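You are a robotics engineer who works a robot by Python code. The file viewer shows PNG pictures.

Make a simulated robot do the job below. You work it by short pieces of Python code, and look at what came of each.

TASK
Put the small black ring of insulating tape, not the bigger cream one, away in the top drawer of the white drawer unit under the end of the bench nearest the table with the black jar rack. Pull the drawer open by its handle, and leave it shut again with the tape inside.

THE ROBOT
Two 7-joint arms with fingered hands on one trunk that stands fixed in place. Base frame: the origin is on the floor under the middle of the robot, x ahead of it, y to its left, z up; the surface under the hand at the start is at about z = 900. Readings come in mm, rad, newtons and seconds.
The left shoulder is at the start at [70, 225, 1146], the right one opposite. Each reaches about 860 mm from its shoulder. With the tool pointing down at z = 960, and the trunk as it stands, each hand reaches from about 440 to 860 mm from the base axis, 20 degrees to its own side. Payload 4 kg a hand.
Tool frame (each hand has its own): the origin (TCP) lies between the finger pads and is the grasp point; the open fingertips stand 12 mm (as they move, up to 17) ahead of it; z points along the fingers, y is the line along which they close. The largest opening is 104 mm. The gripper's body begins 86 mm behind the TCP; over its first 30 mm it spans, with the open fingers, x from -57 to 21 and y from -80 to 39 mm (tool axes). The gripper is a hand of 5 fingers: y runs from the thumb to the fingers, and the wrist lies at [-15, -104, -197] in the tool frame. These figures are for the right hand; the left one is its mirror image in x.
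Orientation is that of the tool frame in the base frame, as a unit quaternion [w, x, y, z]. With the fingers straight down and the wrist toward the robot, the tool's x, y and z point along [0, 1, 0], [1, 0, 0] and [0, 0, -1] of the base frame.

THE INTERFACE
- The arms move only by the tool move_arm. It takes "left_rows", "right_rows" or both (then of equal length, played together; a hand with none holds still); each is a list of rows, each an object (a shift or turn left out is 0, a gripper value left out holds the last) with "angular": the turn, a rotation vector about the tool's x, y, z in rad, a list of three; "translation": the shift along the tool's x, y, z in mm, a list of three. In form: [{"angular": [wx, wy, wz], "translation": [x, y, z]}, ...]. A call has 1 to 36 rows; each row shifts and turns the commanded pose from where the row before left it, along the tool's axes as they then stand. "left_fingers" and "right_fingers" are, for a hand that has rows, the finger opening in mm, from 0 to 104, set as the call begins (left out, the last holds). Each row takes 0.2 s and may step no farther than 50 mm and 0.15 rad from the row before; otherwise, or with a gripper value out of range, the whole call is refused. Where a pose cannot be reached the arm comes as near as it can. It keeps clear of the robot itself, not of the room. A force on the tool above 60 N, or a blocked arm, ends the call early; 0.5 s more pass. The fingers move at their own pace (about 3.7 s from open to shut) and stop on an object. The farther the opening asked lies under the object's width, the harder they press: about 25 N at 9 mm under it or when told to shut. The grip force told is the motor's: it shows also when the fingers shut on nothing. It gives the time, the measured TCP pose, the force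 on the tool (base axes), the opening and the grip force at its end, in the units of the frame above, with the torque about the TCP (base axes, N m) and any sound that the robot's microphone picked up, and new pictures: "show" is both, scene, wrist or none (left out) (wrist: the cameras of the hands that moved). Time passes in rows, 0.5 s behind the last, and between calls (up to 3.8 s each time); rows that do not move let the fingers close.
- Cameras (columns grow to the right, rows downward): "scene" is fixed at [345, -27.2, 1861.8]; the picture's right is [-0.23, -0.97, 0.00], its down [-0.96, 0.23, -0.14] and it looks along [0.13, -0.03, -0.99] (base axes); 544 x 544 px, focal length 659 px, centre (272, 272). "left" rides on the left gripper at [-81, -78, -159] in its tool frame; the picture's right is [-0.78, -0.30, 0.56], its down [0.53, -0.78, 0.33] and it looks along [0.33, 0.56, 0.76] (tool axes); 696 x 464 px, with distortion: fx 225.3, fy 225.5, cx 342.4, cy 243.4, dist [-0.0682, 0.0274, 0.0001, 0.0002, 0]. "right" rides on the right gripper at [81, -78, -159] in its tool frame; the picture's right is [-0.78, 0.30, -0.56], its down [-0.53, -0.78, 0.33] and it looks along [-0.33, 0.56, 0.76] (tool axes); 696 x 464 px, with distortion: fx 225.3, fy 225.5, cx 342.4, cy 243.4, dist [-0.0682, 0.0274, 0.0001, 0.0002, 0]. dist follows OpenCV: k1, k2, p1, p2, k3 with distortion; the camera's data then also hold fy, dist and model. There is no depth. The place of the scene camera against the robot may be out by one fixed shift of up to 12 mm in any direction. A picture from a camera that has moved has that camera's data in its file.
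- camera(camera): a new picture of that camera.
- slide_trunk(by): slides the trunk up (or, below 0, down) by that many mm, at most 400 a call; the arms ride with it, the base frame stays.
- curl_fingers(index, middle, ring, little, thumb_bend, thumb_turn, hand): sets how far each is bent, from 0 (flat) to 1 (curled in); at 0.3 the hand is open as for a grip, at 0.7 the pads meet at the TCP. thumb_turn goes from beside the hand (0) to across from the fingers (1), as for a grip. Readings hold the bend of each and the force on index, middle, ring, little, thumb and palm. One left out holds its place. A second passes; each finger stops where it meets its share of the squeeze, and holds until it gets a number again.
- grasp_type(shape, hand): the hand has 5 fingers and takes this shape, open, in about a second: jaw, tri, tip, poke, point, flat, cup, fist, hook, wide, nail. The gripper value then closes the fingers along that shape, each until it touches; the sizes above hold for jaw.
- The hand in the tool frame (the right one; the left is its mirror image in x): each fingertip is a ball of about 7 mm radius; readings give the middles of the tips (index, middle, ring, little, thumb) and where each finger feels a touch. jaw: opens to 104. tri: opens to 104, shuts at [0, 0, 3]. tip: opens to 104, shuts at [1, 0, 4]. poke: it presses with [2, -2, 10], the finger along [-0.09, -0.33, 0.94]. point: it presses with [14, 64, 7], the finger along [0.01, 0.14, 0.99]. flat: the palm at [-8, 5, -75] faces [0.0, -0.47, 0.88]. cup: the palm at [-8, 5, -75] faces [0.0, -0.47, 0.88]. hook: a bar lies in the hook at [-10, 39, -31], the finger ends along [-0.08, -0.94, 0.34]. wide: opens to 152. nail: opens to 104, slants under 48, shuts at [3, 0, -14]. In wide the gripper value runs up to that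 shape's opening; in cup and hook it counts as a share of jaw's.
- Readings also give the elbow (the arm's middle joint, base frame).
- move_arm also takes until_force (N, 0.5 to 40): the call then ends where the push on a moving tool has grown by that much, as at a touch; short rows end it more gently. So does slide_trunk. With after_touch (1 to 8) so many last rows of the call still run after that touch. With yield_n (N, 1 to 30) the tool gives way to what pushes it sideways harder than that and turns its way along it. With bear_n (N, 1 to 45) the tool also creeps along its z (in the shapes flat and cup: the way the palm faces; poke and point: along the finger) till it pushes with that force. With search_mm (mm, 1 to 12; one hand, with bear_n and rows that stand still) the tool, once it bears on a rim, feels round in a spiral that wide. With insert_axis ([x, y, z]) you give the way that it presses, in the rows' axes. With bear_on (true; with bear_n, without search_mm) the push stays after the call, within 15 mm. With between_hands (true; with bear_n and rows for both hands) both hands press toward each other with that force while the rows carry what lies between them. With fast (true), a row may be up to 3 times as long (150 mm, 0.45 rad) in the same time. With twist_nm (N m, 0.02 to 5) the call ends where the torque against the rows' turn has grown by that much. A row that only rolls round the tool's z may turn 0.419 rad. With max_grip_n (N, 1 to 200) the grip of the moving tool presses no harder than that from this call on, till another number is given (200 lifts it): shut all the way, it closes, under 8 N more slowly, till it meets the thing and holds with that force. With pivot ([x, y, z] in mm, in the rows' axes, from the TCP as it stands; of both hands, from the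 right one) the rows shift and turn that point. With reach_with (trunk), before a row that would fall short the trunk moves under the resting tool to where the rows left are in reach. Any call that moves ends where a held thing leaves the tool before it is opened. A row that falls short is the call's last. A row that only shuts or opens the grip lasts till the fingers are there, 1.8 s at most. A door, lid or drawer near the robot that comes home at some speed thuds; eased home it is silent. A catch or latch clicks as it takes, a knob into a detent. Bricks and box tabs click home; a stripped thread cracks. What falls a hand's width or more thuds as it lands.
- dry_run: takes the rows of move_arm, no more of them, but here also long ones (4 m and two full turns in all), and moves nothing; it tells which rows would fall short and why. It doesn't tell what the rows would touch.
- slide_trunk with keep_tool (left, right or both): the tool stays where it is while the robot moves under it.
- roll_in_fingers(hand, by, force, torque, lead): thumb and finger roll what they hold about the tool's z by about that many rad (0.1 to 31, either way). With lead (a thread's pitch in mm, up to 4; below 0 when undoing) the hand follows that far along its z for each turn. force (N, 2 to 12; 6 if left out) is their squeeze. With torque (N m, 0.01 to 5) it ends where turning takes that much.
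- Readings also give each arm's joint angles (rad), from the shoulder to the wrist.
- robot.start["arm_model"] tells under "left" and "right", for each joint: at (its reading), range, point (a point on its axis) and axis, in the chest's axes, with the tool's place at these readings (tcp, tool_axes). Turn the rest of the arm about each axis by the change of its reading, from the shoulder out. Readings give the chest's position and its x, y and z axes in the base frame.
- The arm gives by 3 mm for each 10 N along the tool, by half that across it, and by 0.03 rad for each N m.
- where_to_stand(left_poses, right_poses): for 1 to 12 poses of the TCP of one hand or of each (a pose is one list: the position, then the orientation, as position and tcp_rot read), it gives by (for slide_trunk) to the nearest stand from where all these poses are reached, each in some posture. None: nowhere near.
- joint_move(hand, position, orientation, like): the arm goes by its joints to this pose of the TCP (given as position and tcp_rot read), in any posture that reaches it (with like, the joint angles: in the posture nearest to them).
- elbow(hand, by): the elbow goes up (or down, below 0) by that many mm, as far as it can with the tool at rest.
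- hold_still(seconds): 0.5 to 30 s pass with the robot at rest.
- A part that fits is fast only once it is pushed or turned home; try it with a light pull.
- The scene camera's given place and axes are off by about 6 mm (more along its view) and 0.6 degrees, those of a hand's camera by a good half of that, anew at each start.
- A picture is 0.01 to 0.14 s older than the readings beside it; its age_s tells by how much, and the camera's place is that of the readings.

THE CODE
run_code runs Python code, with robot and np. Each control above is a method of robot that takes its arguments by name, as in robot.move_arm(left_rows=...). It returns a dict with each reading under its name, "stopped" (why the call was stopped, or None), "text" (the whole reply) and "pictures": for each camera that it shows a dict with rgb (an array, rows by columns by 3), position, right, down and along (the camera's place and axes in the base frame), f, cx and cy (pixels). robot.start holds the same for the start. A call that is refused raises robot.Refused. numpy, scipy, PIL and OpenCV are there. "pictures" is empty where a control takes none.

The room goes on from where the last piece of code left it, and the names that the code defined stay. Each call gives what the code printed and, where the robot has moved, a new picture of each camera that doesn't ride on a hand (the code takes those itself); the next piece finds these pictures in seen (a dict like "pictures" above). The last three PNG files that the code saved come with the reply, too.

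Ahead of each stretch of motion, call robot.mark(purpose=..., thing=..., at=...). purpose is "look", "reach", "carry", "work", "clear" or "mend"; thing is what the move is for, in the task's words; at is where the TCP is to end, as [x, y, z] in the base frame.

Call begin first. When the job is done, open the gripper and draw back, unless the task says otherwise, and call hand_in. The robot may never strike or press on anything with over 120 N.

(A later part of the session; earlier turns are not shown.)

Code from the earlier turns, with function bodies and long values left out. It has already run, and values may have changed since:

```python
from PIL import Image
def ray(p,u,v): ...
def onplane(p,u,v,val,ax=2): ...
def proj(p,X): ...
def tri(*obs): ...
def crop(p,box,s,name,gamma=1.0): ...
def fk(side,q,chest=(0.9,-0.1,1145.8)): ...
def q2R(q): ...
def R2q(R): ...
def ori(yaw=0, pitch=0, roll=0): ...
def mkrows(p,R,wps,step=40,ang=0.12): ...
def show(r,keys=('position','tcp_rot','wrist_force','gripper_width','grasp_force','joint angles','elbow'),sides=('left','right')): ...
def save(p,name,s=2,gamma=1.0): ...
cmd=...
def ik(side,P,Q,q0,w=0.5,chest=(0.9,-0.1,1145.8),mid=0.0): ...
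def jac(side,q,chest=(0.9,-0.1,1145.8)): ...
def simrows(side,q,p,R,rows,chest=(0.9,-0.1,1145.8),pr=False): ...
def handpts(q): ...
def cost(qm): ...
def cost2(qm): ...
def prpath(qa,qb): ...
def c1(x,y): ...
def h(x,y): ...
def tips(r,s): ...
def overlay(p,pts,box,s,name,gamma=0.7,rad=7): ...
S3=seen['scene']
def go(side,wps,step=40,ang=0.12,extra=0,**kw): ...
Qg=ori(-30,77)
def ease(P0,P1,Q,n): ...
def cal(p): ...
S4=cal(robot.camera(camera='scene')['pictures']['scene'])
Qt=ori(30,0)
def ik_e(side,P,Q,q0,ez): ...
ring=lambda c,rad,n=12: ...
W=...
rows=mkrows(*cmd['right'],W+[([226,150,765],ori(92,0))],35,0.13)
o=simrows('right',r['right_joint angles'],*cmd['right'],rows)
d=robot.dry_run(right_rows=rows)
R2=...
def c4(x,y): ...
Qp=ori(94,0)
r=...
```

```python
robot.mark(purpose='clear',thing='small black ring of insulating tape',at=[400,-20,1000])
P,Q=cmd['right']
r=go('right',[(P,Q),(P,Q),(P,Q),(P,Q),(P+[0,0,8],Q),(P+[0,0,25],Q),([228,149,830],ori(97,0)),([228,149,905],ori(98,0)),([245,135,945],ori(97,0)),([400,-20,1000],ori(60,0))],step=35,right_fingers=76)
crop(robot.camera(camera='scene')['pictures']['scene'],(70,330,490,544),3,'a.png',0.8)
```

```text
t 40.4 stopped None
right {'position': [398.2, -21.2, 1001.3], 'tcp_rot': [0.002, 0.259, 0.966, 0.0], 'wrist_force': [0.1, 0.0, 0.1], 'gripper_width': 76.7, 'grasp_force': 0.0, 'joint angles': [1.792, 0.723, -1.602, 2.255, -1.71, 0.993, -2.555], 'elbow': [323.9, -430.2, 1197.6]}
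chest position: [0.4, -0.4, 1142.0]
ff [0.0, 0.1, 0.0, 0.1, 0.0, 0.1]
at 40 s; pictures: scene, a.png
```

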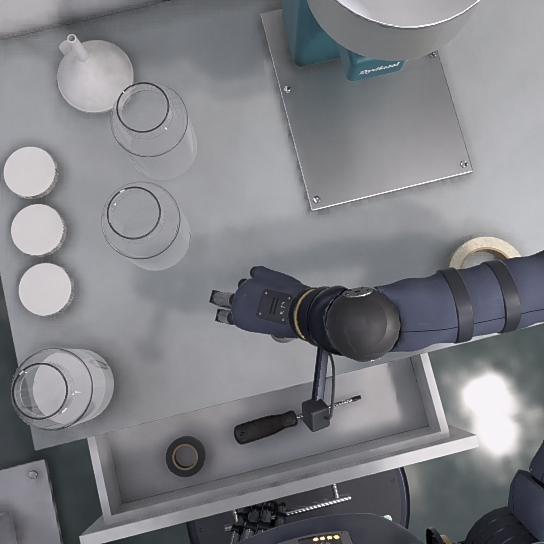

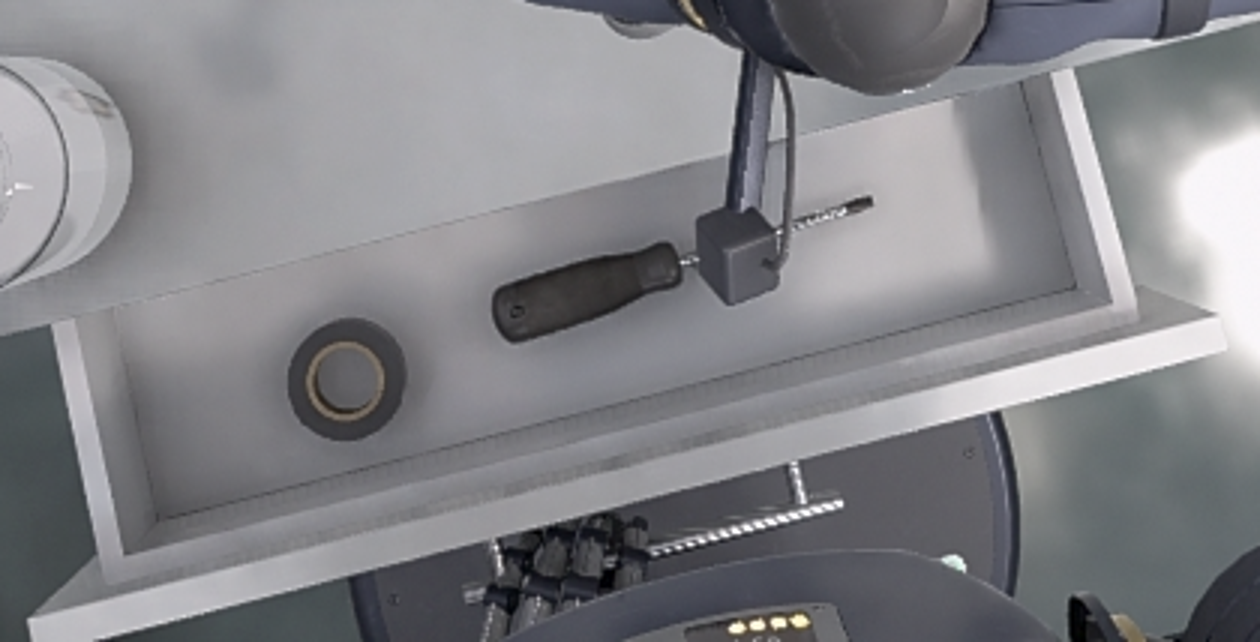

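```python
robot.mark(purpose='work',thing='top drawer',at=[306,25.5,796])
r=go('left',ease(cmd['left'][0],[288,25.5,796],Qg,17))
if r['stopped'] is None:
    r=go('left',[([320,25.5,796],Qg)],step=2.5,until_force=8,show='wrist')
    print(r['text']);print(tips(r,'left'))
    L5=r['pictures']['left']
    overlay(L5,[[297,y,799] for y in (-88,-40,0)],(250,100,696,464),3,'a.png')
```

```text
t 44.3 stopped None
left {'position': [289.2, 26.5, 792.9], 'tcp_rot': [0.541, 0.674, 0.395, 0.312], 'wrist_force': [-5.4, -1.0, 0.3], 'gripper_width': 1.3, 'grasp_force': 24.7, 'joint angles': [-0.248, 0.632, -1.133, 1.843, 0.757, 1.068, -0.735], 'elbow': [10.8, 408.2, 873.2]}
chest position: [-0.4, 1.3, 1144.1]
ff [3.4, 0.0, 2.2, 0.0, 9.4, 0.0]
t 47.5 stopped stopped in row 13 (left hand): the force on the tool changed by as much as was asked; the commanded pose now lies on the row's line, as far along as the tool got
left {'position': [317.8, 26.8, 792.1], 'tcp_rot': [0.541, 0.673, 0.396, 0.312], 'wrist_force': [-2.6, 1.1, -0.5], 'gripper_width': 1.0, 'grasp_force': 25.5, 'joint angles': [-0.204, 0.616, -1.098, 1.829, 0.785, 1.023, -0.709], 'elbow': [22.9, 398.7, 867.2]}
chest position: [-0.0, 1.6, 1144.1]
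ff [3.9, 0.1, 4.3, 0.0, 9.2, 0.0]
time: 47.5
left_position: [317.8, 26.8, 792.1]
left_tcp_rot: [0.541, 0.673, 0.396, 0.312]
left_wrist_force: [-2.6, 1.1, -0.5]
left_wrist_torque: [-0.13, -0.04, 0.2]
left_gripper_width: 1.0
left_grasp_force: 25.5
left_shape: jaw
left_bend: [0.72, 0.72, 0.72, 0.72, 0.7, 1.0]
left_finger forces: [3.9, 0.1, 4.3, 0.0, 9.2, 0.0]
left_fingertips: [[-5.9, 1.2, 2.4], [11.4, 3.5, 2.0], [28.4, 0.0, -1.7], [41.9, 3.5, -11.7], [1.7, -3.1, 0.1]]
left_touch: [[-7.9, 6.2, -12.3], -, [30.7, -2.0, 7.3], -, [1.2, -6.2, -18.9]]
left_joint angles: [-0.204, 0.616, -1.098, 1.829, 0.785, 1.023, -0.709]
left_elbow: [22.9, 398.7, 867.2]
right_position: [398.3, -20.2, 1002.1]
right_tcp_rot: [0.001, 0.258, 0.966, 0.0]
right_wrist_force: [0.5, -0.5, 0.9]
right_wrist_torque: [0.03, -0.05, 0.03]
right_gripper_width: 76.7
right_grasp_force: 0.0
right_shape: tri
right_bend: [0.41, 0.41, 0.95, 0.96, 0.4, 0.99]
right_finger forces: [0.0, 0.1, 0.1, 0.0, 0.0, 0.0]
right_fingertips: [[8.5, 45.0, 3.8], [-8.5, 45.0, 4.2], [-24.9, -6.7, -54.6], [-35.9, -9.2, -62.4], [0.2, -46.1, 2.5]]
right_joint angles: [1.787, 0.723, -1.604, 2.255, -1.717, 0.99, -2.555]
right_elbow: [325.3, -430.3, 1200.9]
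left joints allow a turn about the tool's z of: [2.793, -2.618]
trunk travel left (down, up): [-639.0, 301.0]
chest position: [-0.0, 1.6, 1144.1]
chest axes: [[1.0, -0.0001, 0.0], [0.0001, 1.0, -0.0003], [0.0, 0.0003, 1.0]]
heard: click
stopped in row 13 (left hand): the force on the tool changed by as much as was asked; the commanded pose now lies on the row's line, as far along as the tool got
[[317.171  20.386 792.793]
 [325.785  35.412 794.978]
 [330.318  52.349 792.232]
 [329.152  68.564 797.729]
 [318.115  28.545 789.039]]
at 48 s; pictures: scene, a.png
```

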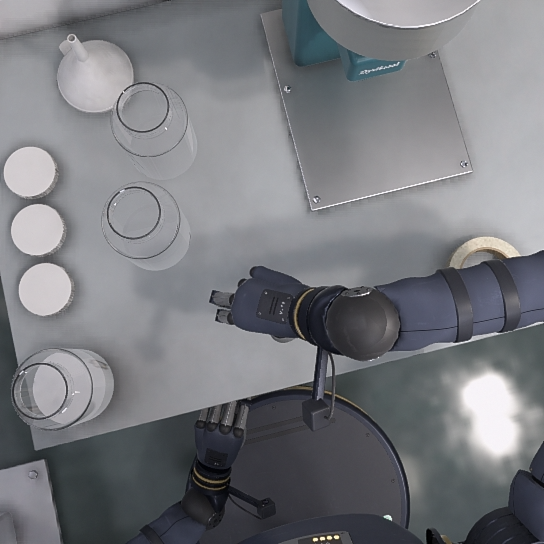

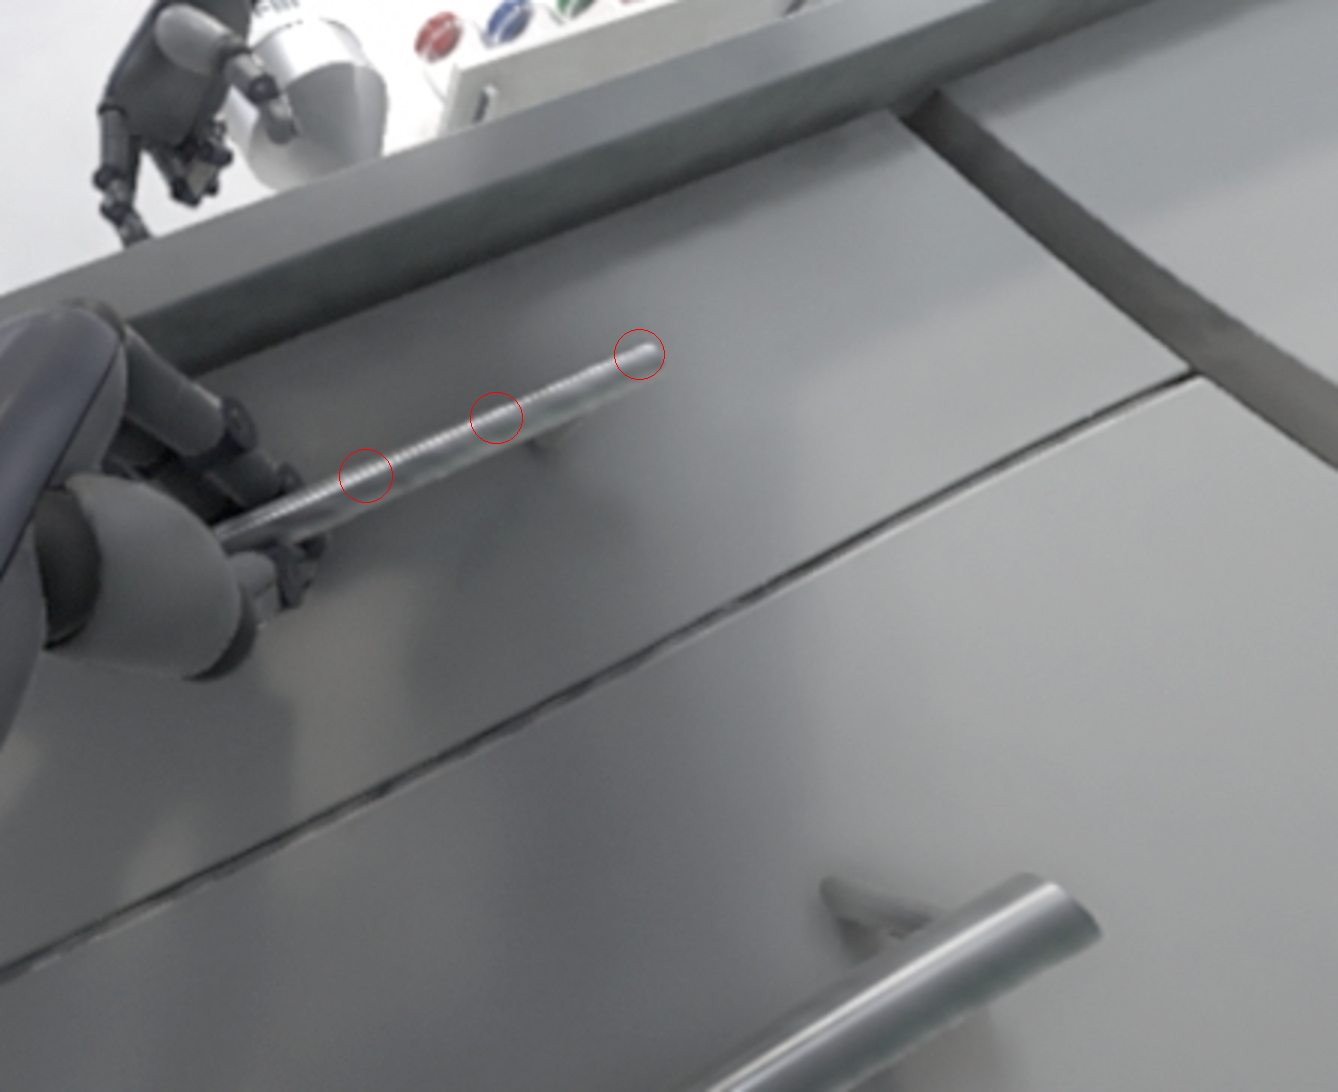

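```python
robot.mark(purpose='clear',thing='handle of the top drawer',at=[205,110,797])
Wc=[([317,26.5,793],Qg),([314,26.5,794],Qg),([311,26.5,795],Qg),([309,26.5,796],Qg),([308,26.5,797],Qg),([307,26.5,798],Qg),([305,26.5,798],Qg),([299,27,798],Qg),([287,29,798],Qg),([265,40,798],Qg),([205,110,797],ori(-42,72))]
r=go('left',Wc,step=25,left_fingers=50,show='wrist')
L6=robot.camera(camera='left')['pictures']['left'];save(L6,'a.png')
Sf=robot.camera(camera='scene')['pictures']['scene']
Image.fromarray(np.hstack([S3['rgb'],Sf['rgb']])).save('b.png')
```

```text
t 50.9 stopped None
left {'position': [204.0, 109.1, 802.0], 'tcp_rot': [0.535, 0.742, 0.326, 0.238], 'wrist_force': [-0.8, -0.6, 0.0], 'gripper_width': 49.4, 'grasp_force': 0.1, 'joint angles': [-0.372, 1.037, -1.173, 1.991, 0.648, 1.155, -0.557], 'elbow': [11.9, 501.5, 970.9]}
chest position: [-0.2, 1.1, 1144.1]
ff [0.0, 0.0, 0.0, 0.0, 0.0, 0.0]
at 51 s; pictures: scene, a.png, b.png
```

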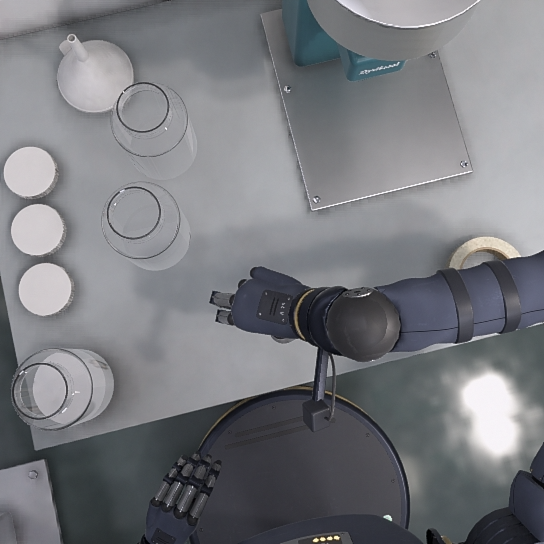

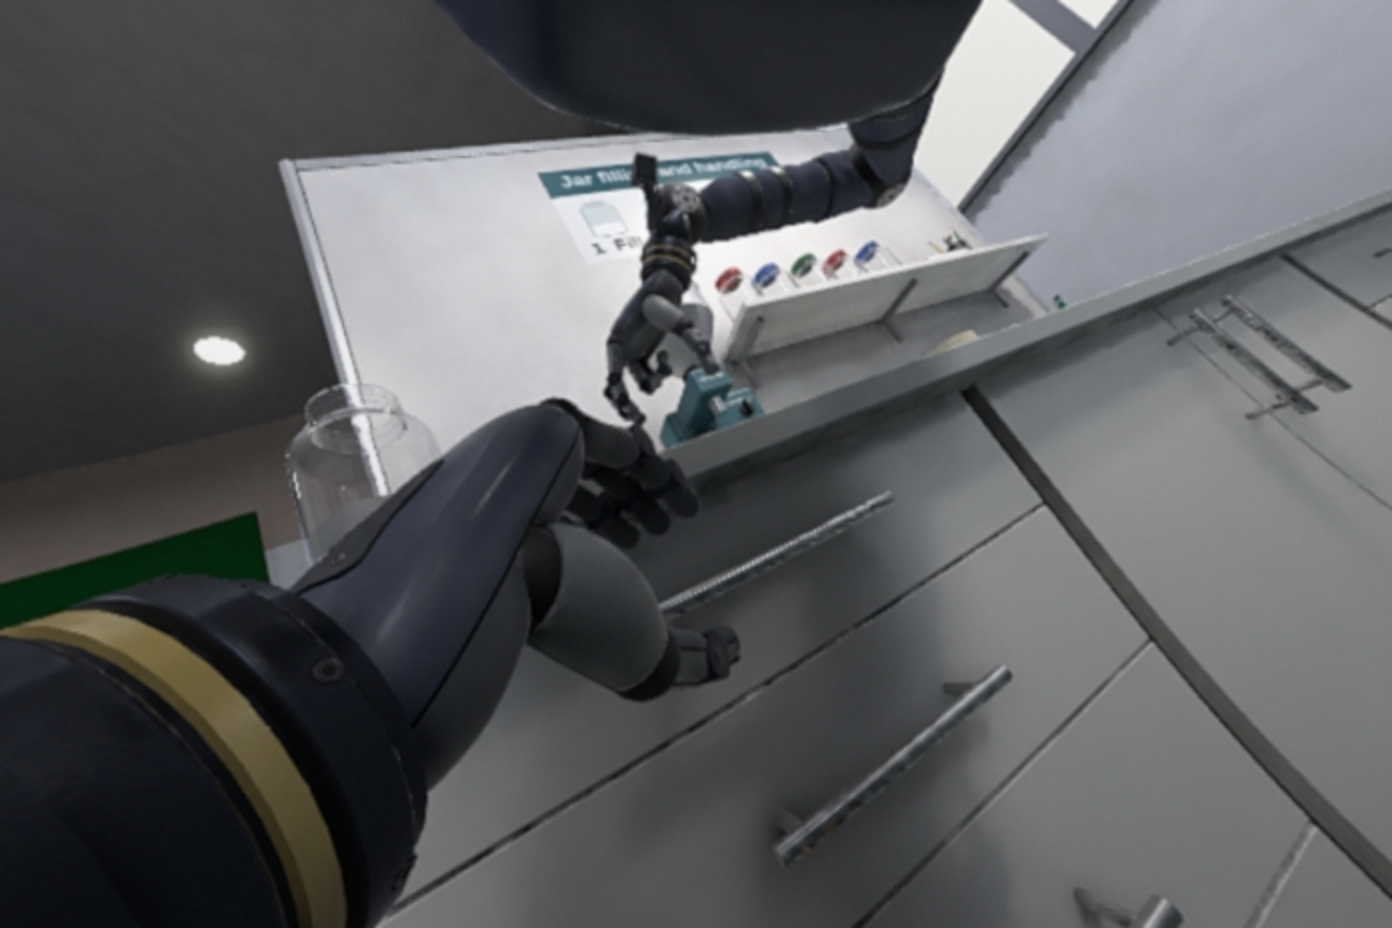

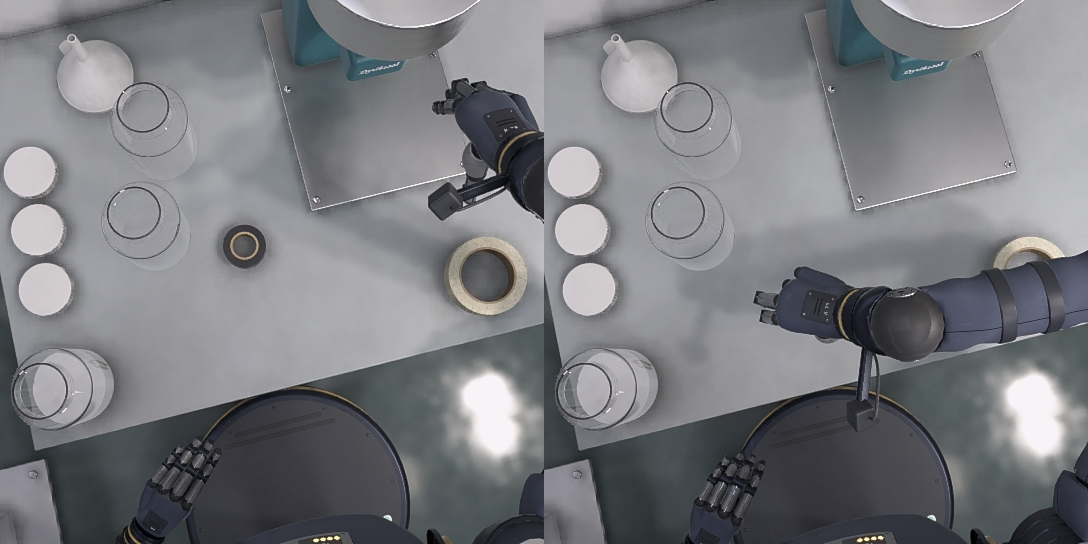

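Request:
hand_in()

```text
Handed in.
```

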